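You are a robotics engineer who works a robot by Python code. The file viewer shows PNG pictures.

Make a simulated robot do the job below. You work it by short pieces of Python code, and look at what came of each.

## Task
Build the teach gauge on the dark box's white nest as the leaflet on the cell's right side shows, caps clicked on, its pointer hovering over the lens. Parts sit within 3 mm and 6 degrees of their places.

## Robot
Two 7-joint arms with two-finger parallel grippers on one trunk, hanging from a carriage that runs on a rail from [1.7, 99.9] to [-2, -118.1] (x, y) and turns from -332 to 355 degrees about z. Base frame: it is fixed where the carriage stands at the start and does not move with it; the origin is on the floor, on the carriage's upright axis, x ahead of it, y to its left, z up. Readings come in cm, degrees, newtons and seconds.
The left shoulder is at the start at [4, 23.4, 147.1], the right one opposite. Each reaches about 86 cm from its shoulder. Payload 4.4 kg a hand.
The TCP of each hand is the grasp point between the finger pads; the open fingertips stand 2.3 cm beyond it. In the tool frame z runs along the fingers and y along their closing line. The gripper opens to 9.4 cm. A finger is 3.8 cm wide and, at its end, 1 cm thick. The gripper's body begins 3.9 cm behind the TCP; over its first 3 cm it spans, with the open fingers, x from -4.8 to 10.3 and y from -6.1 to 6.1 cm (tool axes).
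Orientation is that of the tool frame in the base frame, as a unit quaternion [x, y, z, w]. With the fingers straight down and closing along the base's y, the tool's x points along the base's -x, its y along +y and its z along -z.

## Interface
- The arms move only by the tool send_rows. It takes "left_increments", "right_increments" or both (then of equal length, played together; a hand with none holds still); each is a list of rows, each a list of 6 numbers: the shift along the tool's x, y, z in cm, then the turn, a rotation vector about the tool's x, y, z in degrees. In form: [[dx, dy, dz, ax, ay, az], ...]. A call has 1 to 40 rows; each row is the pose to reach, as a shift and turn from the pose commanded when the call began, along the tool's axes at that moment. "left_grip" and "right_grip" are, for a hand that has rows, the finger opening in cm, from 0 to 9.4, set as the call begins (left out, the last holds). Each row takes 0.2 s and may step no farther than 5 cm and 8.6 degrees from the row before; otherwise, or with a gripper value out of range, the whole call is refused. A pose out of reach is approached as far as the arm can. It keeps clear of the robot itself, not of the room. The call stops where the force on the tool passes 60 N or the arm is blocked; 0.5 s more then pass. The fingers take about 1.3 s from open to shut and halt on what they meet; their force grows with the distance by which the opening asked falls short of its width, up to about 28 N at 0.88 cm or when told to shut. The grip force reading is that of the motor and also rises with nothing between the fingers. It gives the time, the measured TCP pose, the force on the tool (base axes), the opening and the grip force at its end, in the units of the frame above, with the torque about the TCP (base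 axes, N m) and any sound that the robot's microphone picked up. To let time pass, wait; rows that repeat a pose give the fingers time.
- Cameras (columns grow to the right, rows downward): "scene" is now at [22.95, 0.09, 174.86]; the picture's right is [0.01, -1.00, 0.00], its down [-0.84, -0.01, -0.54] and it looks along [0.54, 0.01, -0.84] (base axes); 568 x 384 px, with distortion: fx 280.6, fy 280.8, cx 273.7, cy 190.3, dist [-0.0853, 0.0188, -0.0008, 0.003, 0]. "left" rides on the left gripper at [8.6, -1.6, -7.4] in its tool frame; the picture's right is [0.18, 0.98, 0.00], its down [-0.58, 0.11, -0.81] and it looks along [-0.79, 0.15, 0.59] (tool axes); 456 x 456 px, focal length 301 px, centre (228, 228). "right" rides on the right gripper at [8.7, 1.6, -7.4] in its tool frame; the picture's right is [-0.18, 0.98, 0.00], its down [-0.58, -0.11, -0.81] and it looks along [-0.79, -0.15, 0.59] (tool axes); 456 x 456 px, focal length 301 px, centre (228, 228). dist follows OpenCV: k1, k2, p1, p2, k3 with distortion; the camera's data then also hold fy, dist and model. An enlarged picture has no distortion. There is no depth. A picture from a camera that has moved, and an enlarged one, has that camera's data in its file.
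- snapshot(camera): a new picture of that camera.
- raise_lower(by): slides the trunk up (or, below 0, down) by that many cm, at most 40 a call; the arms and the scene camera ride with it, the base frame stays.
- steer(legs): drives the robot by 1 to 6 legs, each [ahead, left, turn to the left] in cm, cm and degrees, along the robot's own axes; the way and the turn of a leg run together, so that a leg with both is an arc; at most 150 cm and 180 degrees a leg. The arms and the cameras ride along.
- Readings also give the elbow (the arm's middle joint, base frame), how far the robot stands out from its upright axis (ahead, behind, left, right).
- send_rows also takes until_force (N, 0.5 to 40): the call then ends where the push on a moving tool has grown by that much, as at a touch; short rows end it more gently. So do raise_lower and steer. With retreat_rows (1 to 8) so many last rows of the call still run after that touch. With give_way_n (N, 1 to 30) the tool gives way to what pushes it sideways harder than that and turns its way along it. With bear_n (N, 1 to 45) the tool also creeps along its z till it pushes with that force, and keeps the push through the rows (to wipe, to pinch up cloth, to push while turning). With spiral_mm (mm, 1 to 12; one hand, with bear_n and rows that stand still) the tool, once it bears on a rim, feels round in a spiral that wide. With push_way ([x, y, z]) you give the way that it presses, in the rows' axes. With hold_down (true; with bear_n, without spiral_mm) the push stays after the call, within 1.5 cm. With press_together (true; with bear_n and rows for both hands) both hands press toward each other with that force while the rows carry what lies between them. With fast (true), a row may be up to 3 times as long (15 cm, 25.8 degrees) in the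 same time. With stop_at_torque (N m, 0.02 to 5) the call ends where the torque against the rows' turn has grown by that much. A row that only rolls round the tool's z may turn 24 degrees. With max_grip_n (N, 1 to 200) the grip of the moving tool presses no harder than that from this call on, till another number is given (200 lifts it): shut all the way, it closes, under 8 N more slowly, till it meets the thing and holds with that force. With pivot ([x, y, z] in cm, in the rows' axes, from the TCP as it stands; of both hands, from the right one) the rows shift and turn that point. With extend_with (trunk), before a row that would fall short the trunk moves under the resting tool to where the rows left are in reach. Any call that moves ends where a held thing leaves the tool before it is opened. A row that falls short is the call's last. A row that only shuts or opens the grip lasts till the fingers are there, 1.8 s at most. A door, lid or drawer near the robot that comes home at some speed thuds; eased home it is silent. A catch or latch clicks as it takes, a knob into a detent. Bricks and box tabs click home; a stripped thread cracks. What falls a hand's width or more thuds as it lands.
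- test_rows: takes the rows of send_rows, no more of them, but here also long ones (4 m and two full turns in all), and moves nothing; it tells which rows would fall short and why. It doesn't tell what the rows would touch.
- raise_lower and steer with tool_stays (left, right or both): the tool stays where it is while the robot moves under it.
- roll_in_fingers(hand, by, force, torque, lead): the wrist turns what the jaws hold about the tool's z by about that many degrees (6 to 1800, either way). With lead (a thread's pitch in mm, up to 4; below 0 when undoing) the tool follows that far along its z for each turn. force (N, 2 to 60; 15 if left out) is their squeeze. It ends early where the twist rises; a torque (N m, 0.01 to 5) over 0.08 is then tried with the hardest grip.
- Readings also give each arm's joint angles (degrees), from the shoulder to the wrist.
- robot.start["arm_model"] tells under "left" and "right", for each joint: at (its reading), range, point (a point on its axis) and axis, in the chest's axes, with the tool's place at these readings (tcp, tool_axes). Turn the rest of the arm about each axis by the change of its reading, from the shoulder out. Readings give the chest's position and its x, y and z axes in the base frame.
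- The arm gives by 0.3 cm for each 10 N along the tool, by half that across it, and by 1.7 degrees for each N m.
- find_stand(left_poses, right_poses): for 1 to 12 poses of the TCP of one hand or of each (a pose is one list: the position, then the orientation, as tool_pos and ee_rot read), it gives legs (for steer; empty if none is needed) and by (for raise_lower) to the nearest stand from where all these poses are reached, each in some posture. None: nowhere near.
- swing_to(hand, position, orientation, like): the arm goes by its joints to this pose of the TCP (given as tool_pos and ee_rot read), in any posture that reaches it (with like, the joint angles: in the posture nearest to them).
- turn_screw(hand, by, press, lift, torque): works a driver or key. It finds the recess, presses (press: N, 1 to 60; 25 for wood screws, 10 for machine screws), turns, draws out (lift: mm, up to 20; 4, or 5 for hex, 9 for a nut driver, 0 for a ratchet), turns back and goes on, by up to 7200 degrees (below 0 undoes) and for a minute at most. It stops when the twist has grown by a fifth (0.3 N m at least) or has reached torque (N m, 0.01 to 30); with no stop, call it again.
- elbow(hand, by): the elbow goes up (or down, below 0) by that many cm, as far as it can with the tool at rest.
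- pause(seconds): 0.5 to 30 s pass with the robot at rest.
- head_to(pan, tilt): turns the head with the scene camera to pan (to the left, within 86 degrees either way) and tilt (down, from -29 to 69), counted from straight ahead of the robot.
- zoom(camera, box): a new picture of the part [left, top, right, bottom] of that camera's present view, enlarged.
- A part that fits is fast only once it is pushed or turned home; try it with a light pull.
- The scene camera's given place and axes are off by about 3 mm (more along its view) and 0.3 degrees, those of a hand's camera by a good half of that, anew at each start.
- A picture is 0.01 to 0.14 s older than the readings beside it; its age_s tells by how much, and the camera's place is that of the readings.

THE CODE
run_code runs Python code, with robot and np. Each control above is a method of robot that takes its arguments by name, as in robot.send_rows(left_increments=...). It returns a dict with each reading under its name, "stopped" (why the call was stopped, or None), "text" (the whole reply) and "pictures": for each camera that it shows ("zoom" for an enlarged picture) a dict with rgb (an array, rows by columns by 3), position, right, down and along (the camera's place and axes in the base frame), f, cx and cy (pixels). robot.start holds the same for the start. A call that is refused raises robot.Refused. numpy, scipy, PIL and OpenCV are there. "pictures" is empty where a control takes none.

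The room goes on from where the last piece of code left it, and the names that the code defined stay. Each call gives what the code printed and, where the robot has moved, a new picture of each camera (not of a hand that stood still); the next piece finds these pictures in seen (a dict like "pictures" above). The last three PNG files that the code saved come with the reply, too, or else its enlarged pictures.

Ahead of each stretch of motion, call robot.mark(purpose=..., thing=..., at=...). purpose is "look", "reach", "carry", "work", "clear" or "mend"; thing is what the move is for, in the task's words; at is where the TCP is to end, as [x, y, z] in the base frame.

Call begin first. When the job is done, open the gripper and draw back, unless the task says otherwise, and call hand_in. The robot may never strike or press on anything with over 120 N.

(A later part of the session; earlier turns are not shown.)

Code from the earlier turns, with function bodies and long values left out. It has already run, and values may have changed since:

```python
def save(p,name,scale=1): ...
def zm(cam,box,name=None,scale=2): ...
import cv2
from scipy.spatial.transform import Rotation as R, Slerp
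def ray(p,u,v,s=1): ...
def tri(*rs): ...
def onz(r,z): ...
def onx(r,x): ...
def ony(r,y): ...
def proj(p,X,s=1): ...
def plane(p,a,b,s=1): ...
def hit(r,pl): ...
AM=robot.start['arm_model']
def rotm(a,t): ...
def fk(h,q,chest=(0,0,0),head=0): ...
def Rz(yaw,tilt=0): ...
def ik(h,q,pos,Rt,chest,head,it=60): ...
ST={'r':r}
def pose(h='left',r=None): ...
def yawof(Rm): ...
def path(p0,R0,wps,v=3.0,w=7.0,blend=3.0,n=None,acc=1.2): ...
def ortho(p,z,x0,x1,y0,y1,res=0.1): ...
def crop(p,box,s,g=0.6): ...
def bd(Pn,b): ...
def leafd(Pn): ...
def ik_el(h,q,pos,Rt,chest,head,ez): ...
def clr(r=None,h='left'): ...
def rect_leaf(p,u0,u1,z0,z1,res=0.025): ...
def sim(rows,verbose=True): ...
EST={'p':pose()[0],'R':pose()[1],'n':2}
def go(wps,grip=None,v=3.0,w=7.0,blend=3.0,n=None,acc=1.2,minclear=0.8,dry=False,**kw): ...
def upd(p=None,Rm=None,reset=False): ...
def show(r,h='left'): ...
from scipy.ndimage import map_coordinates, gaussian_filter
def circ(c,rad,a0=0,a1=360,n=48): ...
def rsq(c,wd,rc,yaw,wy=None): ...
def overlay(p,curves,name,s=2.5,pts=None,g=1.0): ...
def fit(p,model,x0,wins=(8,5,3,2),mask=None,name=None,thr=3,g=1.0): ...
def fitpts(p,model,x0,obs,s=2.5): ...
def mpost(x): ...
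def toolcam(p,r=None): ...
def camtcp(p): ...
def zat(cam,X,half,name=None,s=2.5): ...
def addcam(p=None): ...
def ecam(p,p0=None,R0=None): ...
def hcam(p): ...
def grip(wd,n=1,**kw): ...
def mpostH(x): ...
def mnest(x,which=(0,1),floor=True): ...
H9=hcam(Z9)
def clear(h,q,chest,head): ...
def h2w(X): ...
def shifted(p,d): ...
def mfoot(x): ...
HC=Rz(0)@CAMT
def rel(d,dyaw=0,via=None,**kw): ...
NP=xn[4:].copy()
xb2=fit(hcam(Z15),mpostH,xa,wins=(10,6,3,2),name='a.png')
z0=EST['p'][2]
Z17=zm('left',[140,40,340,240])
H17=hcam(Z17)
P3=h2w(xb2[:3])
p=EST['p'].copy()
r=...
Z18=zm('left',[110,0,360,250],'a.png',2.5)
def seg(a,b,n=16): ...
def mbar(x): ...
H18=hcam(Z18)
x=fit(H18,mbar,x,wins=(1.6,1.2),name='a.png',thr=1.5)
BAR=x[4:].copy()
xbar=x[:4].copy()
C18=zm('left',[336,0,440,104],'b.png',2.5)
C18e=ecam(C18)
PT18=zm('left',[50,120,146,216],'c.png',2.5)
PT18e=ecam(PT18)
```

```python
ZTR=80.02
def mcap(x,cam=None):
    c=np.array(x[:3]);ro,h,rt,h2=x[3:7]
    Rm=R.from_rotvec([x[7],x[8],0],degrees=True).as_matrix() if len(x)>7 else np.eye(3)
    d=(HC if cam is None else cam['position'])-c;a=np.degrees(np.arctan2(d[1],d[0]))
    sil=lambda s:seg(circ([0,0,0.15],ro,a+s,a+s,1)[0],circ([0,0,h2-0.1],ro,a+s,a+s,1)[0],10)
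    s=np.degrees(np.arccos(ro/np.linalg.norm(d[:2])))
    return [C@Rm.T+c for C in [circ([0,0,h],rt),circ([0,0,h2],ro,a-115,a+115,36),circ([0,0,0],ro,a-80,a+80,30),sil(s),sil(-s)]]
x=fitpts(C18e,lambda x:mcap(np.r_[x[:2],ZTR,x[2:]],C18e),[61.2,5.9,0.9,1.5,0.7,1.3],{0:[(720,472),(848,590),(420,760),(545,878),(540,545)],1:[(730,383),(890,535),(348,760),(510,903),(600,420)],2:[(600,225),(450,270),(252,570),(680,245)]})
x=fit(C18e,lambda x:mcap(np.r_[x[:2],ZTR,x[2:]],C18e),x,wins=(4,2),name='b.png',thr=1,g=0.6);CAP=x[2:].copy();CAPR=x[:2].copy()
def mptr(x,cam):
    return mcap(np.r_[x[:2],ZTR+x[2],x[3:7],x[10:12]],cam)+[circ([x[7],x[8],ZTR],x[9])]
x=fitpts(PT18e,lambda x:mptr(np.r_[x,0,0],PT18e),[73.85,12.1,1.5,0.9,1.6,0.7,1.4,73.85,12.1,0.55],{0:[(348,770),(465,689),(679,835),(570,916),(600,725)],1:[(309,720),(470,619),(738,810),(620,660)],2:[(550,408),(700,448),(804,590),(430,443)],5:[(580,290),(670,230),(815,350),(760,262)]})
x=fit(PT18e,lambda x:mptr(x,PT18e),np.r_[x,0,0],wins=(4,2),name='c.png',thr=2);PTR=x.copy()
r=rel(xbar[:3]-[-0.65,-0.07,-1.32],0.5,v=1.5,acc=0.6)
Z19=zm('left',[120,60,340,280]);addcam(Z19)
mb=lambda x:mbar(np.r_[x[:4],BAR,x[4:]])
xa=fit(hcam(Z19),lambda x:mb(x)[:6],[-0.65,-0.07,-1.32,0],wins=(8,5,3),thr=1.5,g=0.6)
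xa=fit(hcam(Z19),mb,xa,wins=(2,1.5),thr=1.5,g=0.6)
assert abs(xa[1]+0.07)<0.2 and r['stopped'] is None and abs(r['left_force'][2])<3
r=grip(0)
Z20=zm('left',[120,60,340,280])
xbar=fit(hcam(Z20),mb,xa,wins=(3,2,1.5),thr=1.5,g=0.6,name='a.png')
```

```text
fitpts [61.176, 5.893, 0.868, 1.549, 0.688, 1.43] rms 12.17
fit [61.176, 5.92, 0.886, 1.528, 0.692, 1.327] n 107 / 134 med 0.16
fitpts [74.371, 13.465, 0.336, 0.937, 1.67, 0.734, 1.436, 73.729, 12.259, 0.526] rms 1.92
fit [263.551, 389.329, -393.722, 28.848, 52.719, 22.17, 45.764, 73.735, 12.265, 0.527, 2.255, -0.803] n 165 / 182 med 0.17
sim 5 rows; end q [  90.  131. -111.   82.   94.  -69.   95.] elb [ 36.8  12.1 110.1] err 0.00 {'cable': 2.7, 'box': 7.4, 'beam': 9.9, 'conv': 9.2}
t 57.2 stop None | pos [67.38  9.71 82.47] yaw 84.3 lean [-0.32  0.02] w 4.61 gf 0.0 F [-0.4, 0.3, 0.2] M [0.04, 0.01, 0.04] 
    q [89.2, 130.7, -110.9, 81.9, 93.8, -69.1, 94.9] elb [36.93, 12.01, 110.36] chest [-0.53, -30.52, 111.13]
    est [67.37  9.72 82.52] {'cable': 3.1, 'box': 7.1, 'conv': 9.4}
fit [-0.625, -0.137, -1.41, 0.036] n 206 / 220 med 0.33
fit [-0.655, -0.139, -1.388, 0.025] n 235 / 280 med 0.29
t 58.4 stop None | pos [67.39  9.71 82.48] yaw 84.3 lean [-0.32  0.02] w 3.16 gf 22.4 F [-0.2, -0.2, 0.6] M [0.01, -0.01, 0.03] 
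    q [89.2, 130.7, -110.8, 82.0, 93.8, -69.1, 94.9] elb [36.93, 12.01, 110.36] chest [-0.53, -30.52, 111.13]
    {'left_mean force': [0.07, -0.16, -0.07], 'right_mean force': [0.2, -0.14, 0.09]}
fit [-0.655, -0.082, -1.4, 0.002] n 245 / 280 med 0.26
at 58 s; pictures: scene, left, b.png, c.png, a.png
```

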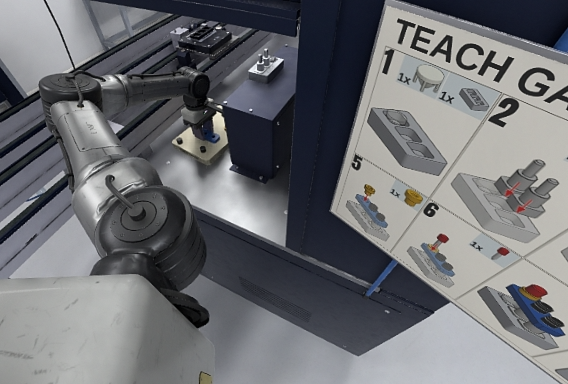

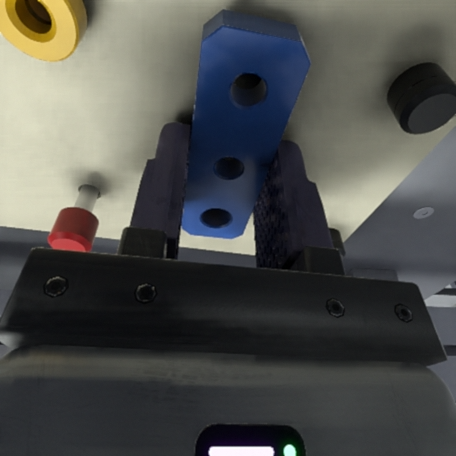

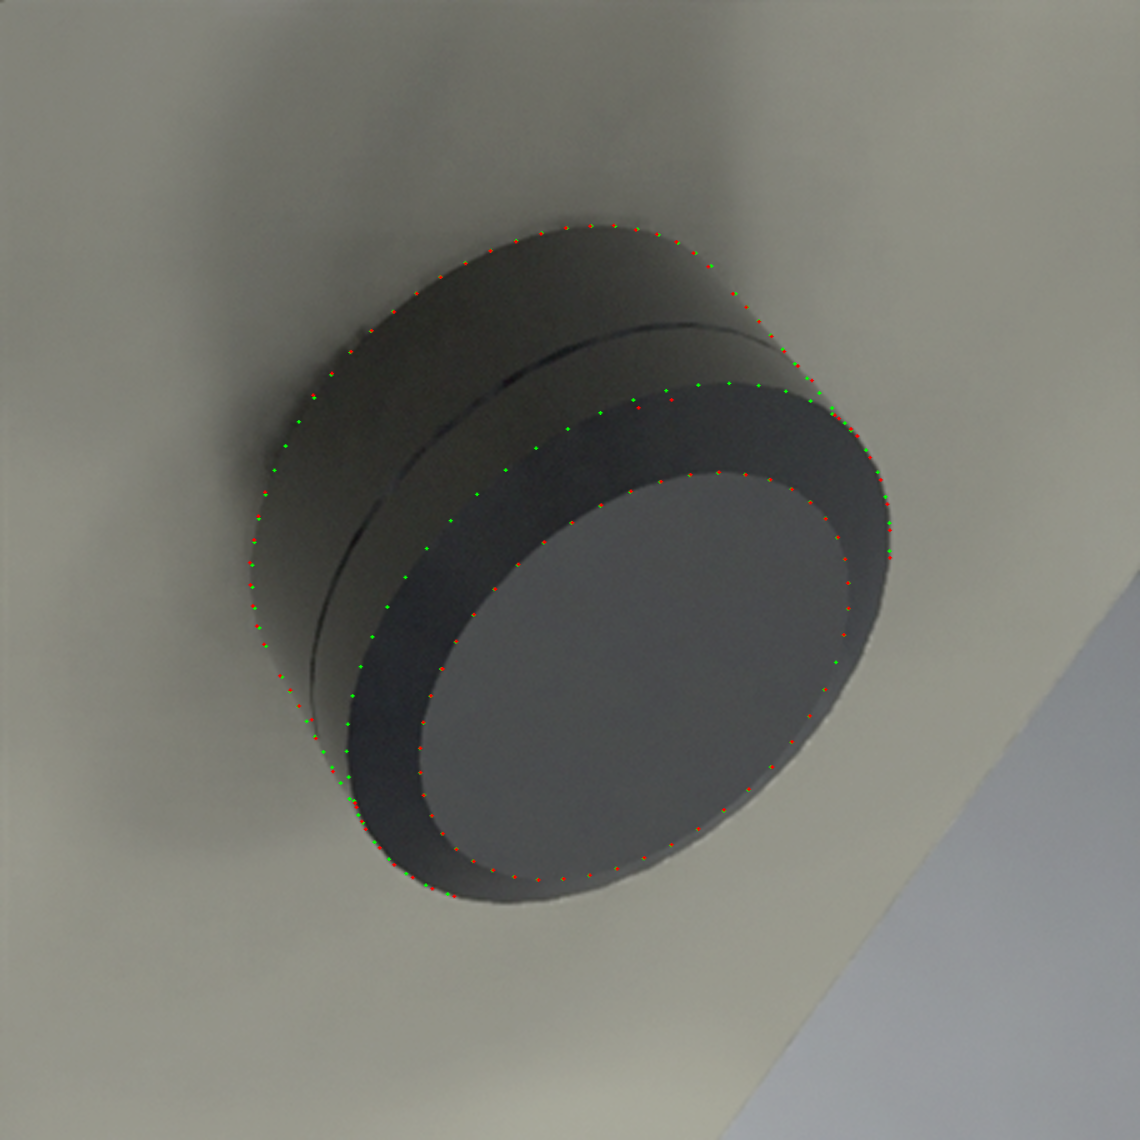

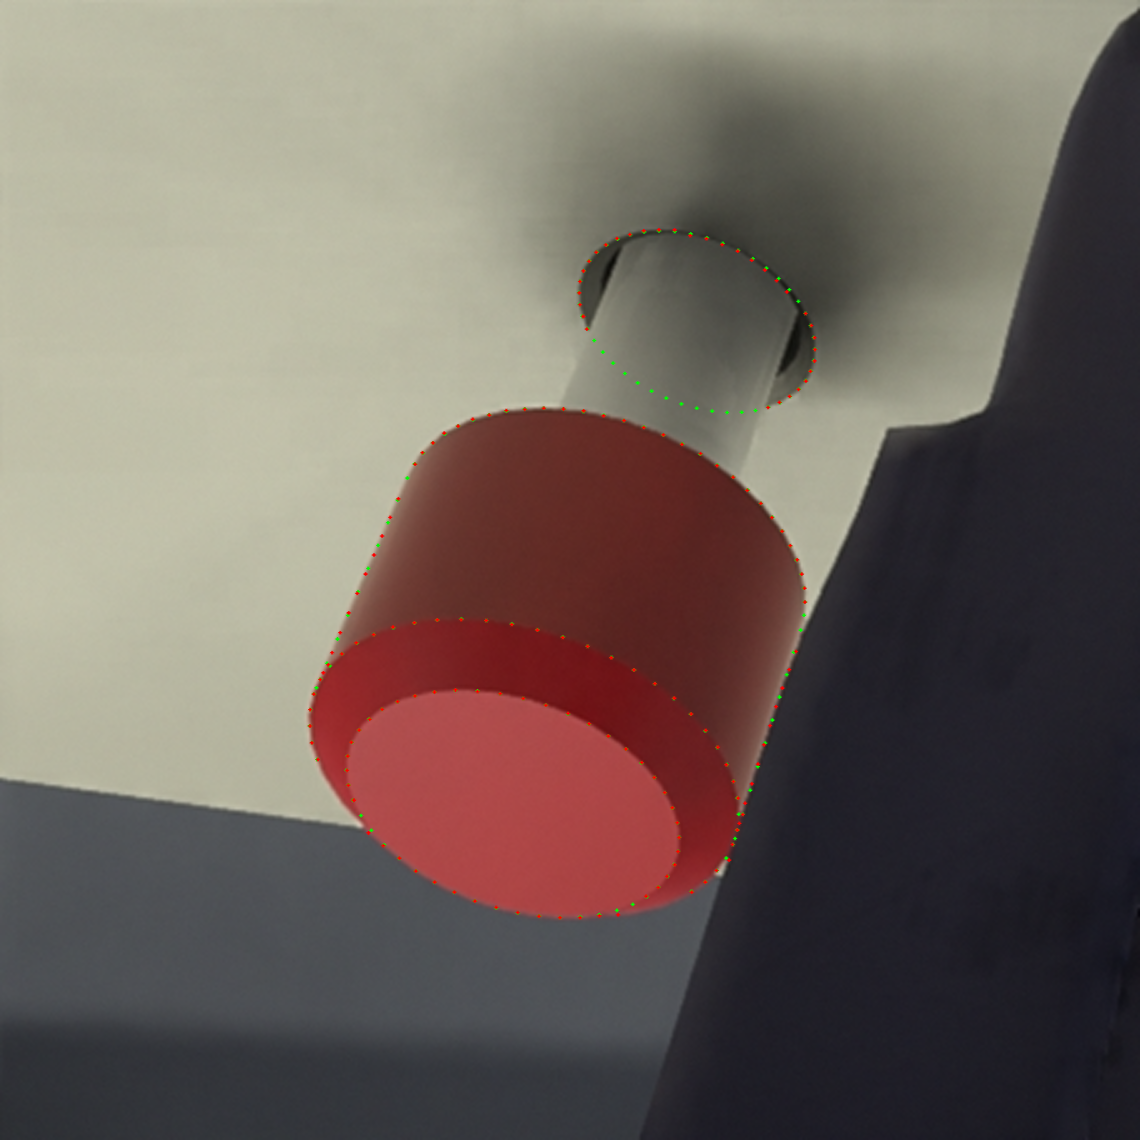

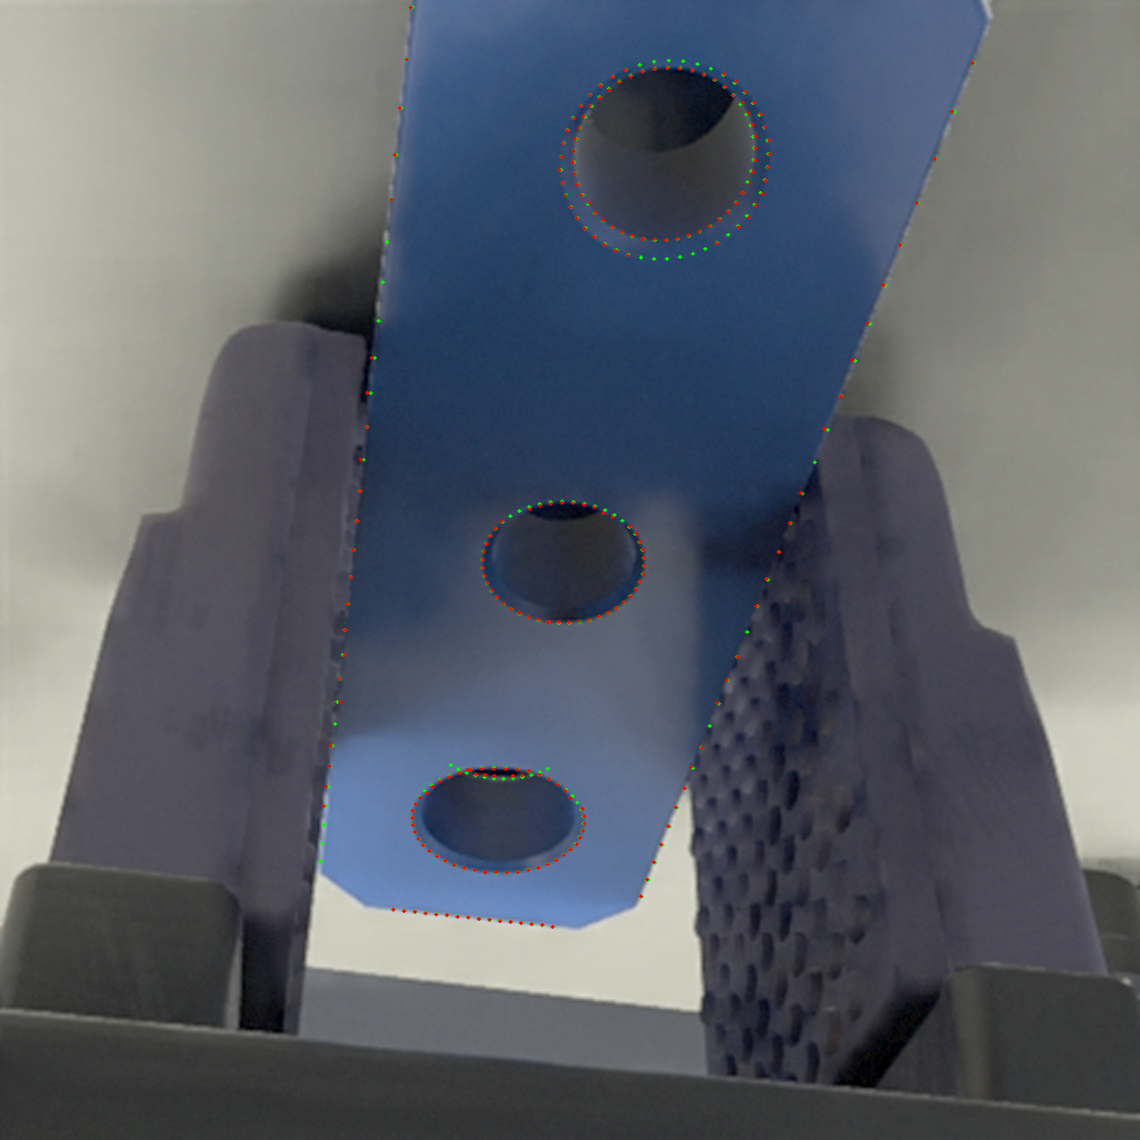

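```python
B20=ecam(zm('left',[0,0,100,100]));PT20=ecam(zm('left',[30,170,126,266]))
robot.mark(purpose='carry',thing='blue bar',at=[80.77,-6.83,106.3])
r=go([([67.7,9.8,96],Rz(80)),([75,4.5,109.4],Rz(32)),([80.77,-6.83,109.2],Rz(-1.15))],blend=[4,5])
Z21=zm('left',[100,0,380,280],'a.png',2.5);addcam(Z21);H21=hcam(Z21)
xbar=fit(H21,mb,np.r_[xbar[:4],0,0],wins=(3,2,1.5),thr=1.5,g=0.6)
N21=zat('scene',[79.5,-6.6,104],32,'b.png');
```

```text
sim 19 rows; end q [  57.  108.  -49.   64.   95. -103.   19.] elb [ 50.1   1.4 117.8] err 0.00 {'cable': 2.7, 'box': 7.3, 'conv': 9.7, 'beam': -0.1, 'glass': 6.1, 'post': 14.0}
NOT MOVED every row is in reach
Traceback (most recent call last):
  File "code43", line 4, in <module>
    r=go([([67.7,9.8,96],Rz(80)),([75,4.5,109.4],Rz(32)),([80.77,-6.83,109.2],Rz(-1.15))],blend=[4,5])
  File "code25", line 20, in go
    raise RuntimeError('not moved')
RuntimeError: not moved
at 58 s; pictures: scene, 125_zoom.png, 126_zoom.png
```

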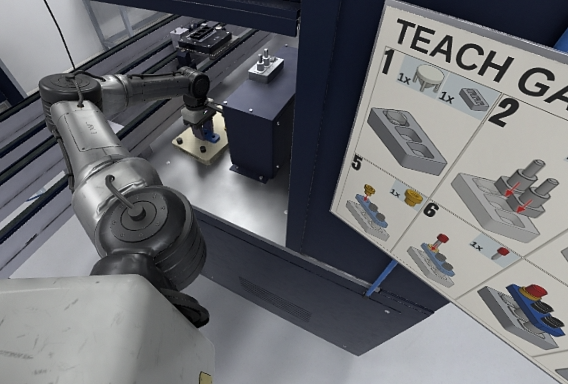

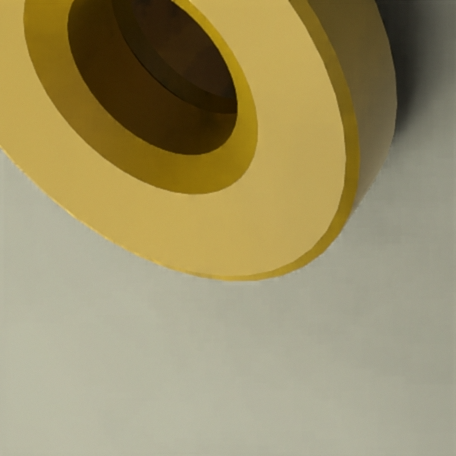

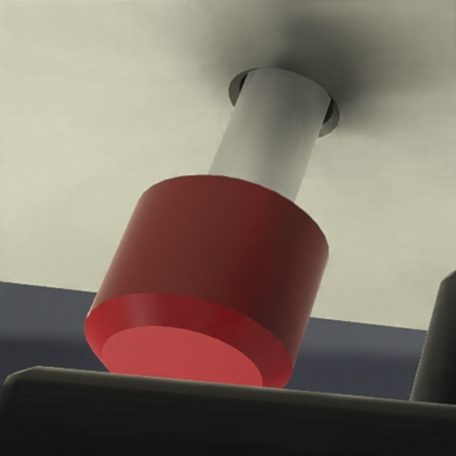

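```python
def simv(wps,**k):
    rows=path(EST['p'],EST['R'],wps,**k)
    r=ST['r'];p0,R0=pose();q=np.array(r['left_joint angles']);c=r['chest position'];hd=r['robot x, y, heading'][2]
    for row in rows:
        pp=p0+R0@np.array(row[:3]);Rm=R0@R.from_rotvec(row[3:],degrees=True).as_matrix()
        q,e,el=ik('left',q,pp,Rm,c,hd);print(pp.round(1),round(yawof(Rm)),q.round(0),el.round(1),clear('left',q,c,hd))
simv([([67.6,9.8,89],Rz(82)),([78,8.5,98.5],Rz(35)),([80.5,-0.5,109.0],Rz(2)),([80.77,-6.83,109.05],Rz(-1.15))],blend=[3,5,3])
```

```text
[67.4  9.7 83.5] 84 [  88.  131. -109.   82.   94.  -70.   94.] [ 36.8  12.1 110.7] {'cable': 3.0, 'box': 7.3, 'conv': 9.8}
[67.5  9.7 85.4] 83 [  87.  132. -106.   83.   95.  -72.   93.] [ 36.5  12.2 111.5] {'cable': 2.8, 'box': 7.6, 'beam': 9.7}
[67.8  9.7 88.1] 81 [  85.  132. -102.   83.   96.  -75.   91.] [ 36.4  12.3 112.6] {'cable': 2.8, 'box': 8.3, 'beam': 8.9}
[68.9  9.6 90. ] 76 [ 84. 131. -99.  82.  96. -77.  86.] [ 37.   11.9 113.1] {'cable': 3.2, 'beam': 8.1, 'box': 9.0}
[70.4  9.4 91.4] 69 [ 83. 129. -96.  79.  97. -79.  78.] [ 38.3  11.4 113.4] {'cable': 3.8, 'beam': 7.3, 'box': 9.6}
[71.9  9.2 92.8] 63 [ 82. 127. -94.  75.  97. -82.  71.] [ 39.6  10.7 113.5] {'cable': 4.6, 'beam': 6.6, 'box': 10.2}
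[73.4  9.  94.2] 56 [ 82. 124. -92.  72.  97. -84.  63.] [ 41.    9.9 113.7] {'cable': 5.4, 'beam': 6.0, 'box': 10.9}
[74.9  8.8 95.6] 49 [ 81. 122. -89.  68.  97. -86.  55.] [ 42.4   9.  113.9] {'beam': 5.6, 'cable': 6.3, 'box': 11.8}
[76.4  8.5 97. ] 42 [ 80. 119. -86.  64.  97. -88.  46.] [ 43.8   8.  114.1] {'beam': 5.3, 'cable': 7.1, 'glass': 11.3}
[77.6  7.8 98.7] 35 [ 78. 117. -82.  61.  96. -90.  39.] [ 45.    7.1 114.5] {'beam': 4.9, 'cable': 8.0, 'glass': 10.8}
[ 78.5   6.5 100.6] 28 [ 76. 115. -78.  60.  95. -93.  33.] [ 45.9   6.3 114.9] {'beam': 4.5, 'cable': 8.8, 'glass': 10.2}
[ 79.1   4.8 102.7] 21 [ 74. 114. -73.  60.  94. -96.  28.] [ 46.6   5.5 115.4] {'beam': 4.0, 'cable': 9.6, 'glass': 9.7}
[ 79.6   2.9 104.9] 14 [ 72. 113. -67.  60.  93. -99.  23.] [ 47.4   4.7 115.8] {'beam': 3.6, 'glass': 9.3, 'cable': 10.4}
[ 80.1   1.  107. ] 8 [  70.  111.  -61.   59.   91. -103.   18.] [ 48.4   3.8 116.2] {'beam': 3.2, 'glass': 8.9, 'cable': 11.5}
[ 80.5  -1.2 108.5] 3 [  63.  110.  -55.   60.   93. -103.   16.] [ 49.    2.9 117.4] {'beam': 2.0, 'glass': 7.7, 'cable': 12.5}
[ 80.7  -4.  108.9] 0 [  60.  109.  -52.   62.   94. -103.   17.] [ 49.5   2.2 117.7] {'beam': 1.7, 'glass': 7.4, 'cable': 13.2}
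[ 80.8  -5.9 109. ] -1 [  59.  108.  -50.   64.   94. -103.   19.] [ 49.9   1.7 117.7] {'beam': 1.7, 'glass': 7.4, 'cable': 13.8}
[ 80.8  -6.9 109. ] -1 [  58.  108.  -49.   64.   94. -103.   19.] [ 50.1   1.4 117.7] {'beam': 1.7, 'glass': 7.4, 'post': 14.0}
at 58 s; pictures: none, as the robot has not moved
```

```python
r=go([([67.6,9.8,89],Rz(82)),([78,8.5,98.5],Rz(35)),([80.5,-0.2,109.15],Rz(2)),([80.77,-6.83,109.15],Rz(-1.15))],blend=[3,5,3])
Z21=zm('left',[100,0,380,280],'a.png',2.5);addcam(Z21);H21=hcam(Z21)
xbar=fit(H21,mb,np.r_[xbar[:4],0,0],wins=(3,2,1.5),thr=1.5,g=0.6)
N21=zat('scene',[79.5,-6.6,104],32,'b.png');
E21=zat('scene',r['left_elbow'],45,'c.png')
```

```text
sim 18 rows; end q [  57.  108.  -49.   64.   94. -103.   19.] elb [ 50.1   1.4 117.8] err 0.00 {'cable': 2.8, 'box': 7.3, 'conv': 9.8, 'beam': 1.6, 'glass': 7.3, 'post': 14.0}
t 62.4 stop None | pos [ 80.59  -6.92 108.99] yaw -0.9 lean [0.12 0.11] w 3.16 gf 22.6 F [0.4, -0.8, -1.1] M [-0.02, -0.02, 0.02] 
    q [62.2, 106.5, -49.8, 65.1, 91.3, -105.2, 20.6] elb [50.11, 1.72, 116.52] chest [-0.57, -30.53, 110.96]
    est [ 80.72  -6.86 109.1 ] {'beam': 2.8, 'glass': 8.5, 'post': 13.9}
fit [-0.643, -0.083, -1.41, -0.076, -0.434, -0.21] n 240 / 280 med 0.26
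at 62 s; pictures: scene, left, a.png, b.png, c.png
```

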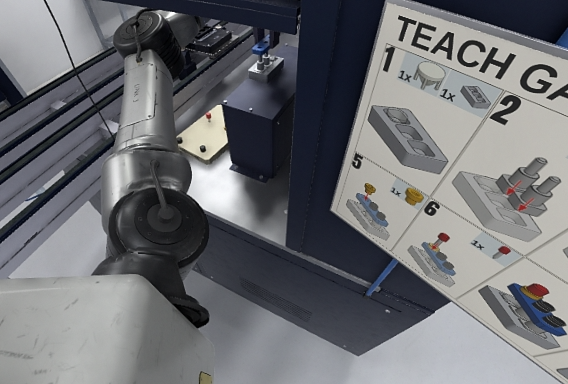

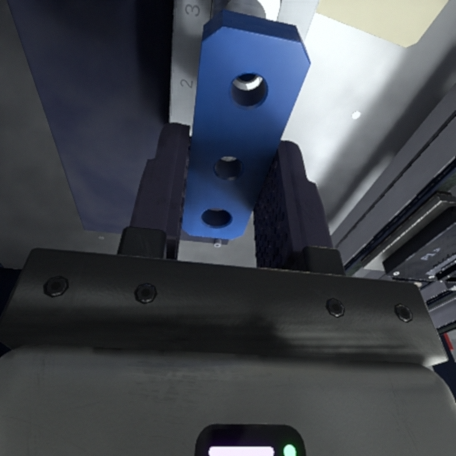

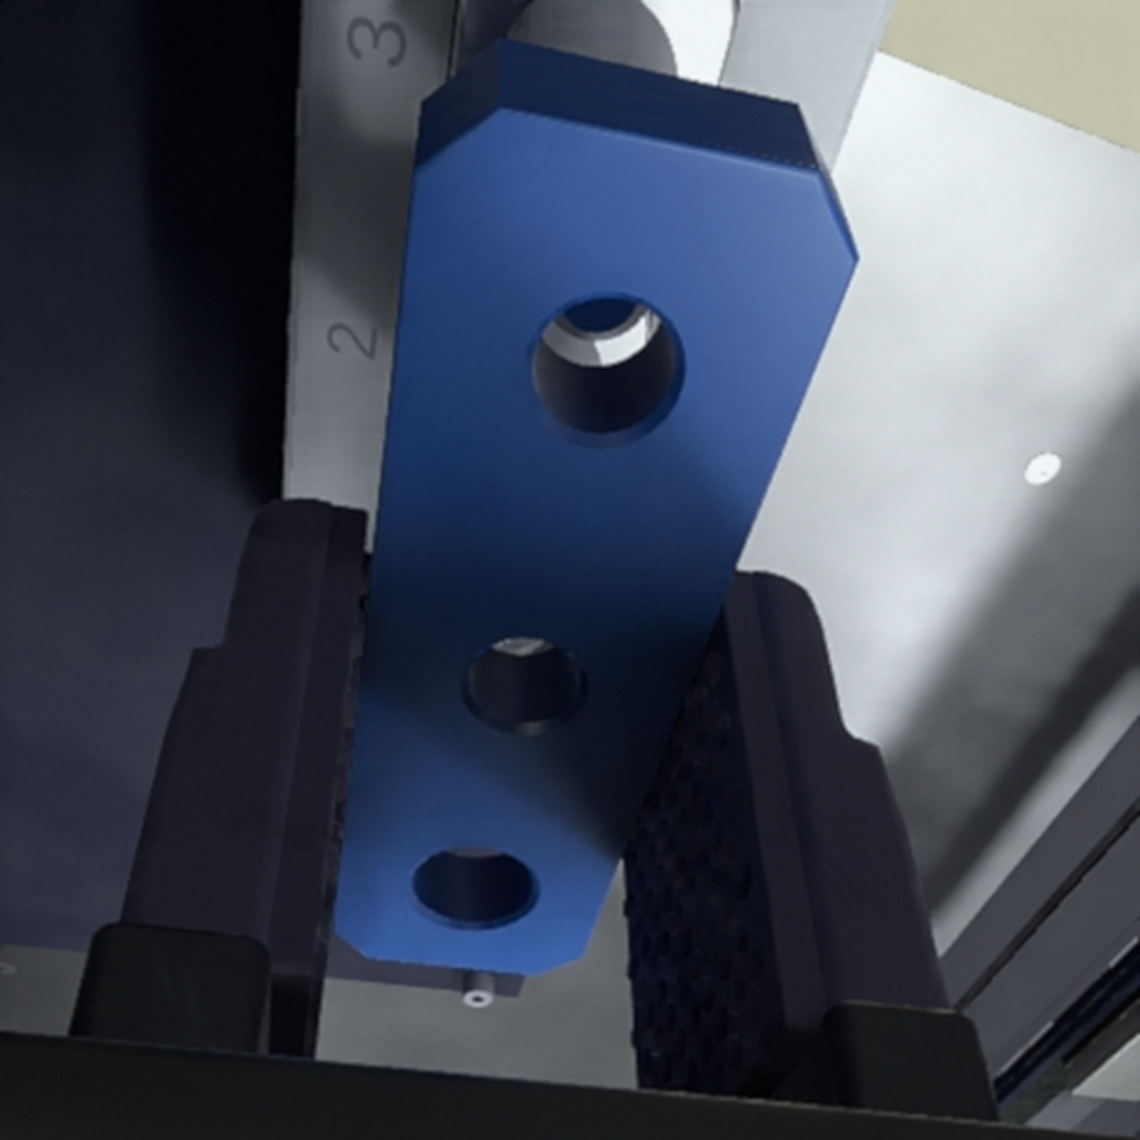

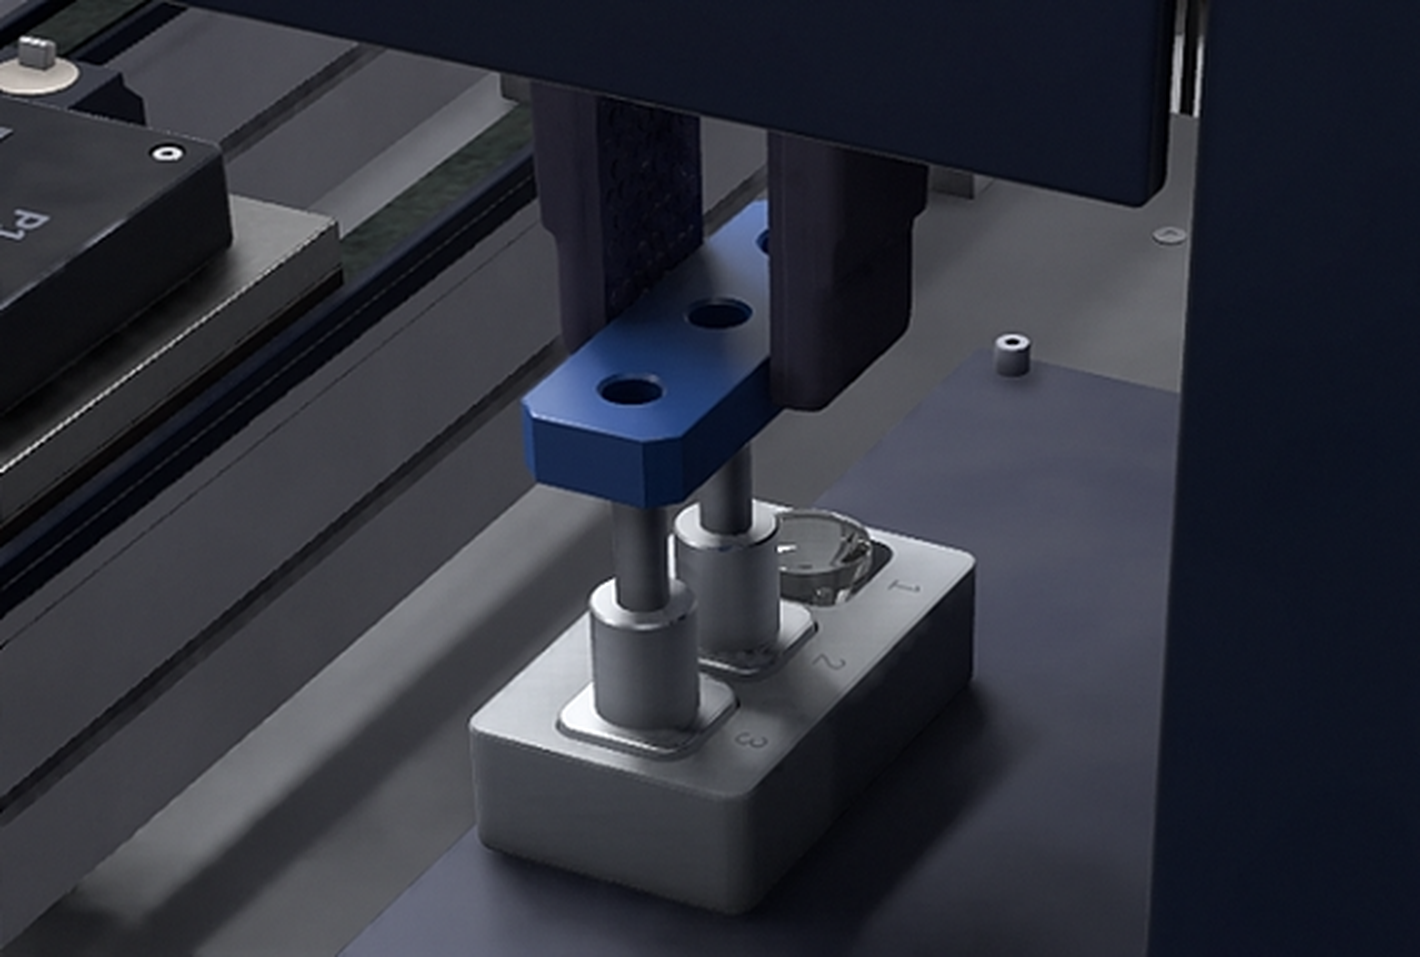

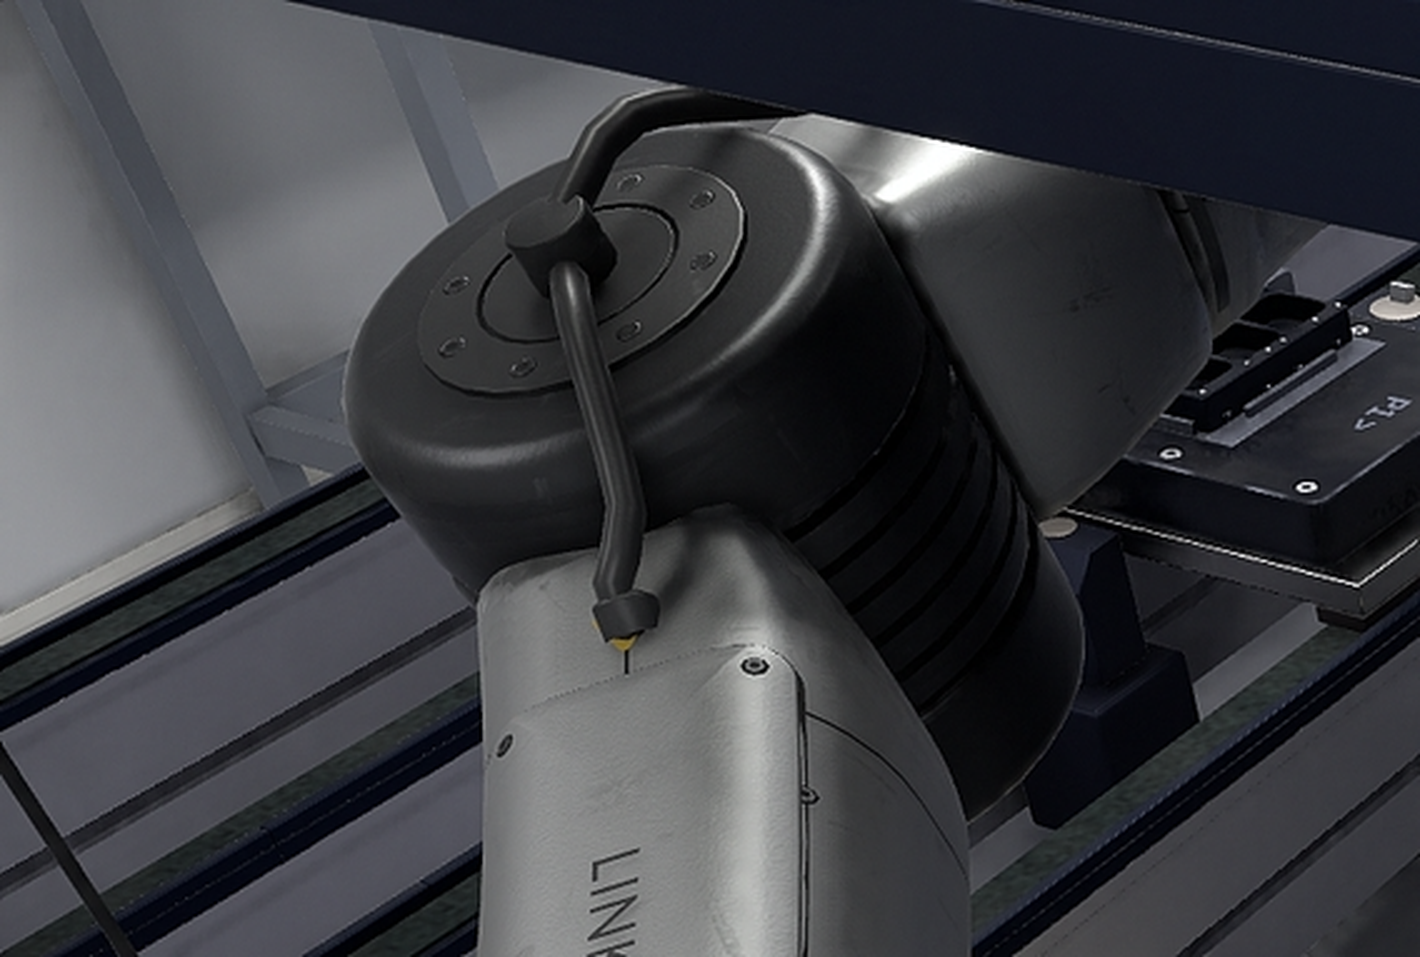

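```python
xn9=np.array([0.331,-0.3,-6.195,-0.184])
def nest_ortho(p,x,box,res=0.01):
    xs=np.arange(box[1],box[0],-res);ys=np.arange(box[3],box[2],-res)
    Xg,Yg=np.meshgrid(xs,ys,indexing='ij')
    W=np.stack([Xg.ravel(),Yg.ravel(),0*Xg.ravel()],1)@rotm([0,0,1],np.radians(x[3])).T+x[:3]
    uv=proj(p,W).astype('float32').reshape(*Xg.shape,2)
    g=cv2.remap(np.asarray(p['rgb']).astype('float32').mean(2),uv[...,0],uv[...,1],cv2.INTER_CUBIC)
    g=np.log(np.maximum(g,1));return g-gaussian_filter(g,10)
def digits(p,x,which=(0,1)):
    out=[]
    for k in which:
        cx=(k-1)*3.2
        T=nest_ortho(H9,xn9,[cx-0.4,cx+0.4,-2.6,-1.8]);I=nest_ortho(p,x,[cx-0.8,cx+0.8,-3.0,-1.4])
        m=cv2.matchTemplate(I,T,cv2.TM_CCOEFF_NORMED);i,j=np.unravel_index(m.argmax(),m.shape)
        out.append([(40-i)*0.01,(40-j)*0.01,m.max()])
    return np.array(out)
for zz in(-7.5,-7.6):print(zz,digits(H21,np.r_[xbar[:2],zz,0]).tolist())
Z22=zm('left',[210,52,286,128]);H22=hcam(Z22)
mp=lambda x:[circ([x[0],x[1],-3.18],0.352,-50,85,20),circ([x[0],x[1],-3.33],0.5,-35,70,20)]
x=fit(H22,mp,[-3.8,-0.05],wins=(6,4,2),name='a.png',g=0.6);print('pin - hole',x-(xbar[:2]-[3.2,0]))
```

```text
-7.5 [[0.21, 0.06, 0.18545876443386078], [0.21, 0.05, 0.9696791172027588]]
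-7.6 [[0.24, 0.06, 0.18777938187122345], [0.27, 0.05, 0.9605621099472046]]
fit [-3.797, -0.072] n 2 / 40 med 0.00
pin - hole [0.05 0.01]
at 62 s; pictures: a.png
```

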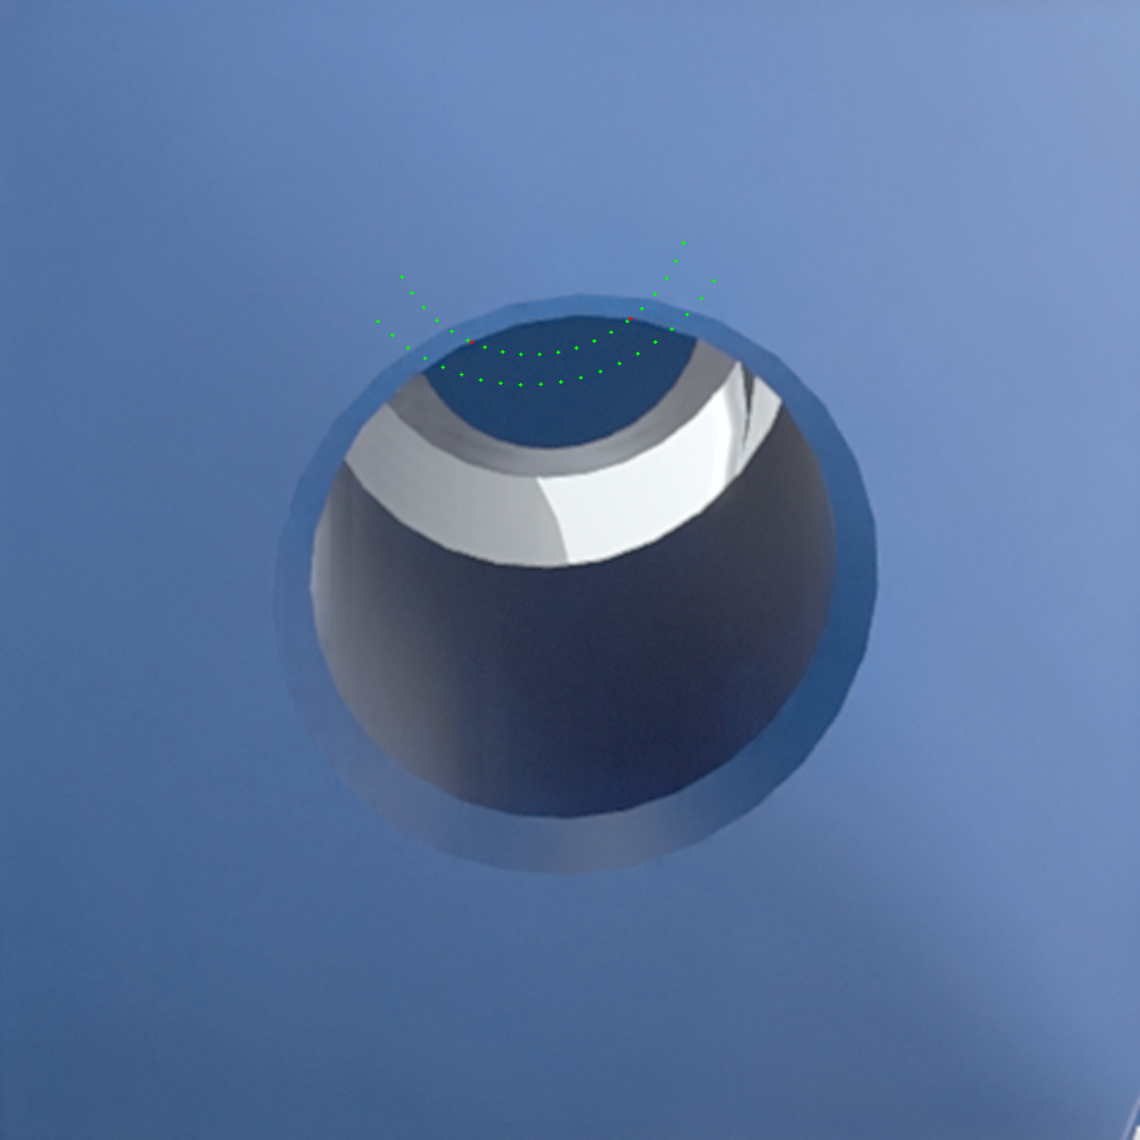

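```python
mp=lambda x:[circ([x[0],x[1],-3.13],0.352,-50,80,20),circ([x[0],x[1],-3.28],0.5,-35,65,20)]
x=fit(H22,mp,[-3.55,-0.03],wins=(10,6,4,2),g=0.6);d=x-(xbar[:2]-[3.2,0]);print('pin - hole',d)
assert np.linalg.norm(d-[0.22,0.055])<0.1
d=(d+[0.22,0.055])/2
z0=EST['p'][2]
r=rel([d[0],d[1],-2.85],0,via=[[d[0],d[1],-0.2]],v=0.3,acc=0.3,blend=0.05,until_force=5)
print('sank',z0-r['left_tool_pos'][2])
Z23=zm('left',[100,0,380,280]);H23=hcam(Z23)
xb_=fit(H23,mb,xbar,wins=(3,2,1.5),thr=1.5,g=0.6,name='a.png')
N23=zat('scene',[79.5,-6.6,104],32,'b.png');
```

```text
fit [-3.54, -0.041] n 13 / 40 med 0.51
pin - hole [0.3  0.04]
sim 10 rows; end q [ 60. 108. -56.  66.  96. -98.  20.] elb [ 49.8   1.9 117.2] err 0.00 {'beam': 1.9, 'glass': 7.7, 'post': 14.0, 'cable': 13.6}
t 64.9 stop None | pos [ 80.87  -6.97 106.36] yaw -0.9 lean [0.12 0.11] w 3.16 gf 22.7 F [0.1, 0.7, -1.4] M [0.02, 0.0, 0.0] 
    q [63.2, 107.0, -55.7, 66.0, 93.5, -100.7, 20.6] elb [49.95, 1.85, 116.04] chest [-0.58, -30.53, 110.96]
    est [ 80.95  -6.86 106.28] {'beam': 3.0, 'glass': 8.8, 'cable': 13.8}
sank 2.7420000000000044
fit [-0.632, -0.082, -1.432, -0.107, -0.118, -0.384] n 211 / 280 med 0.30
at 65 s; pictures: scene, left, a.png, b.png
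```

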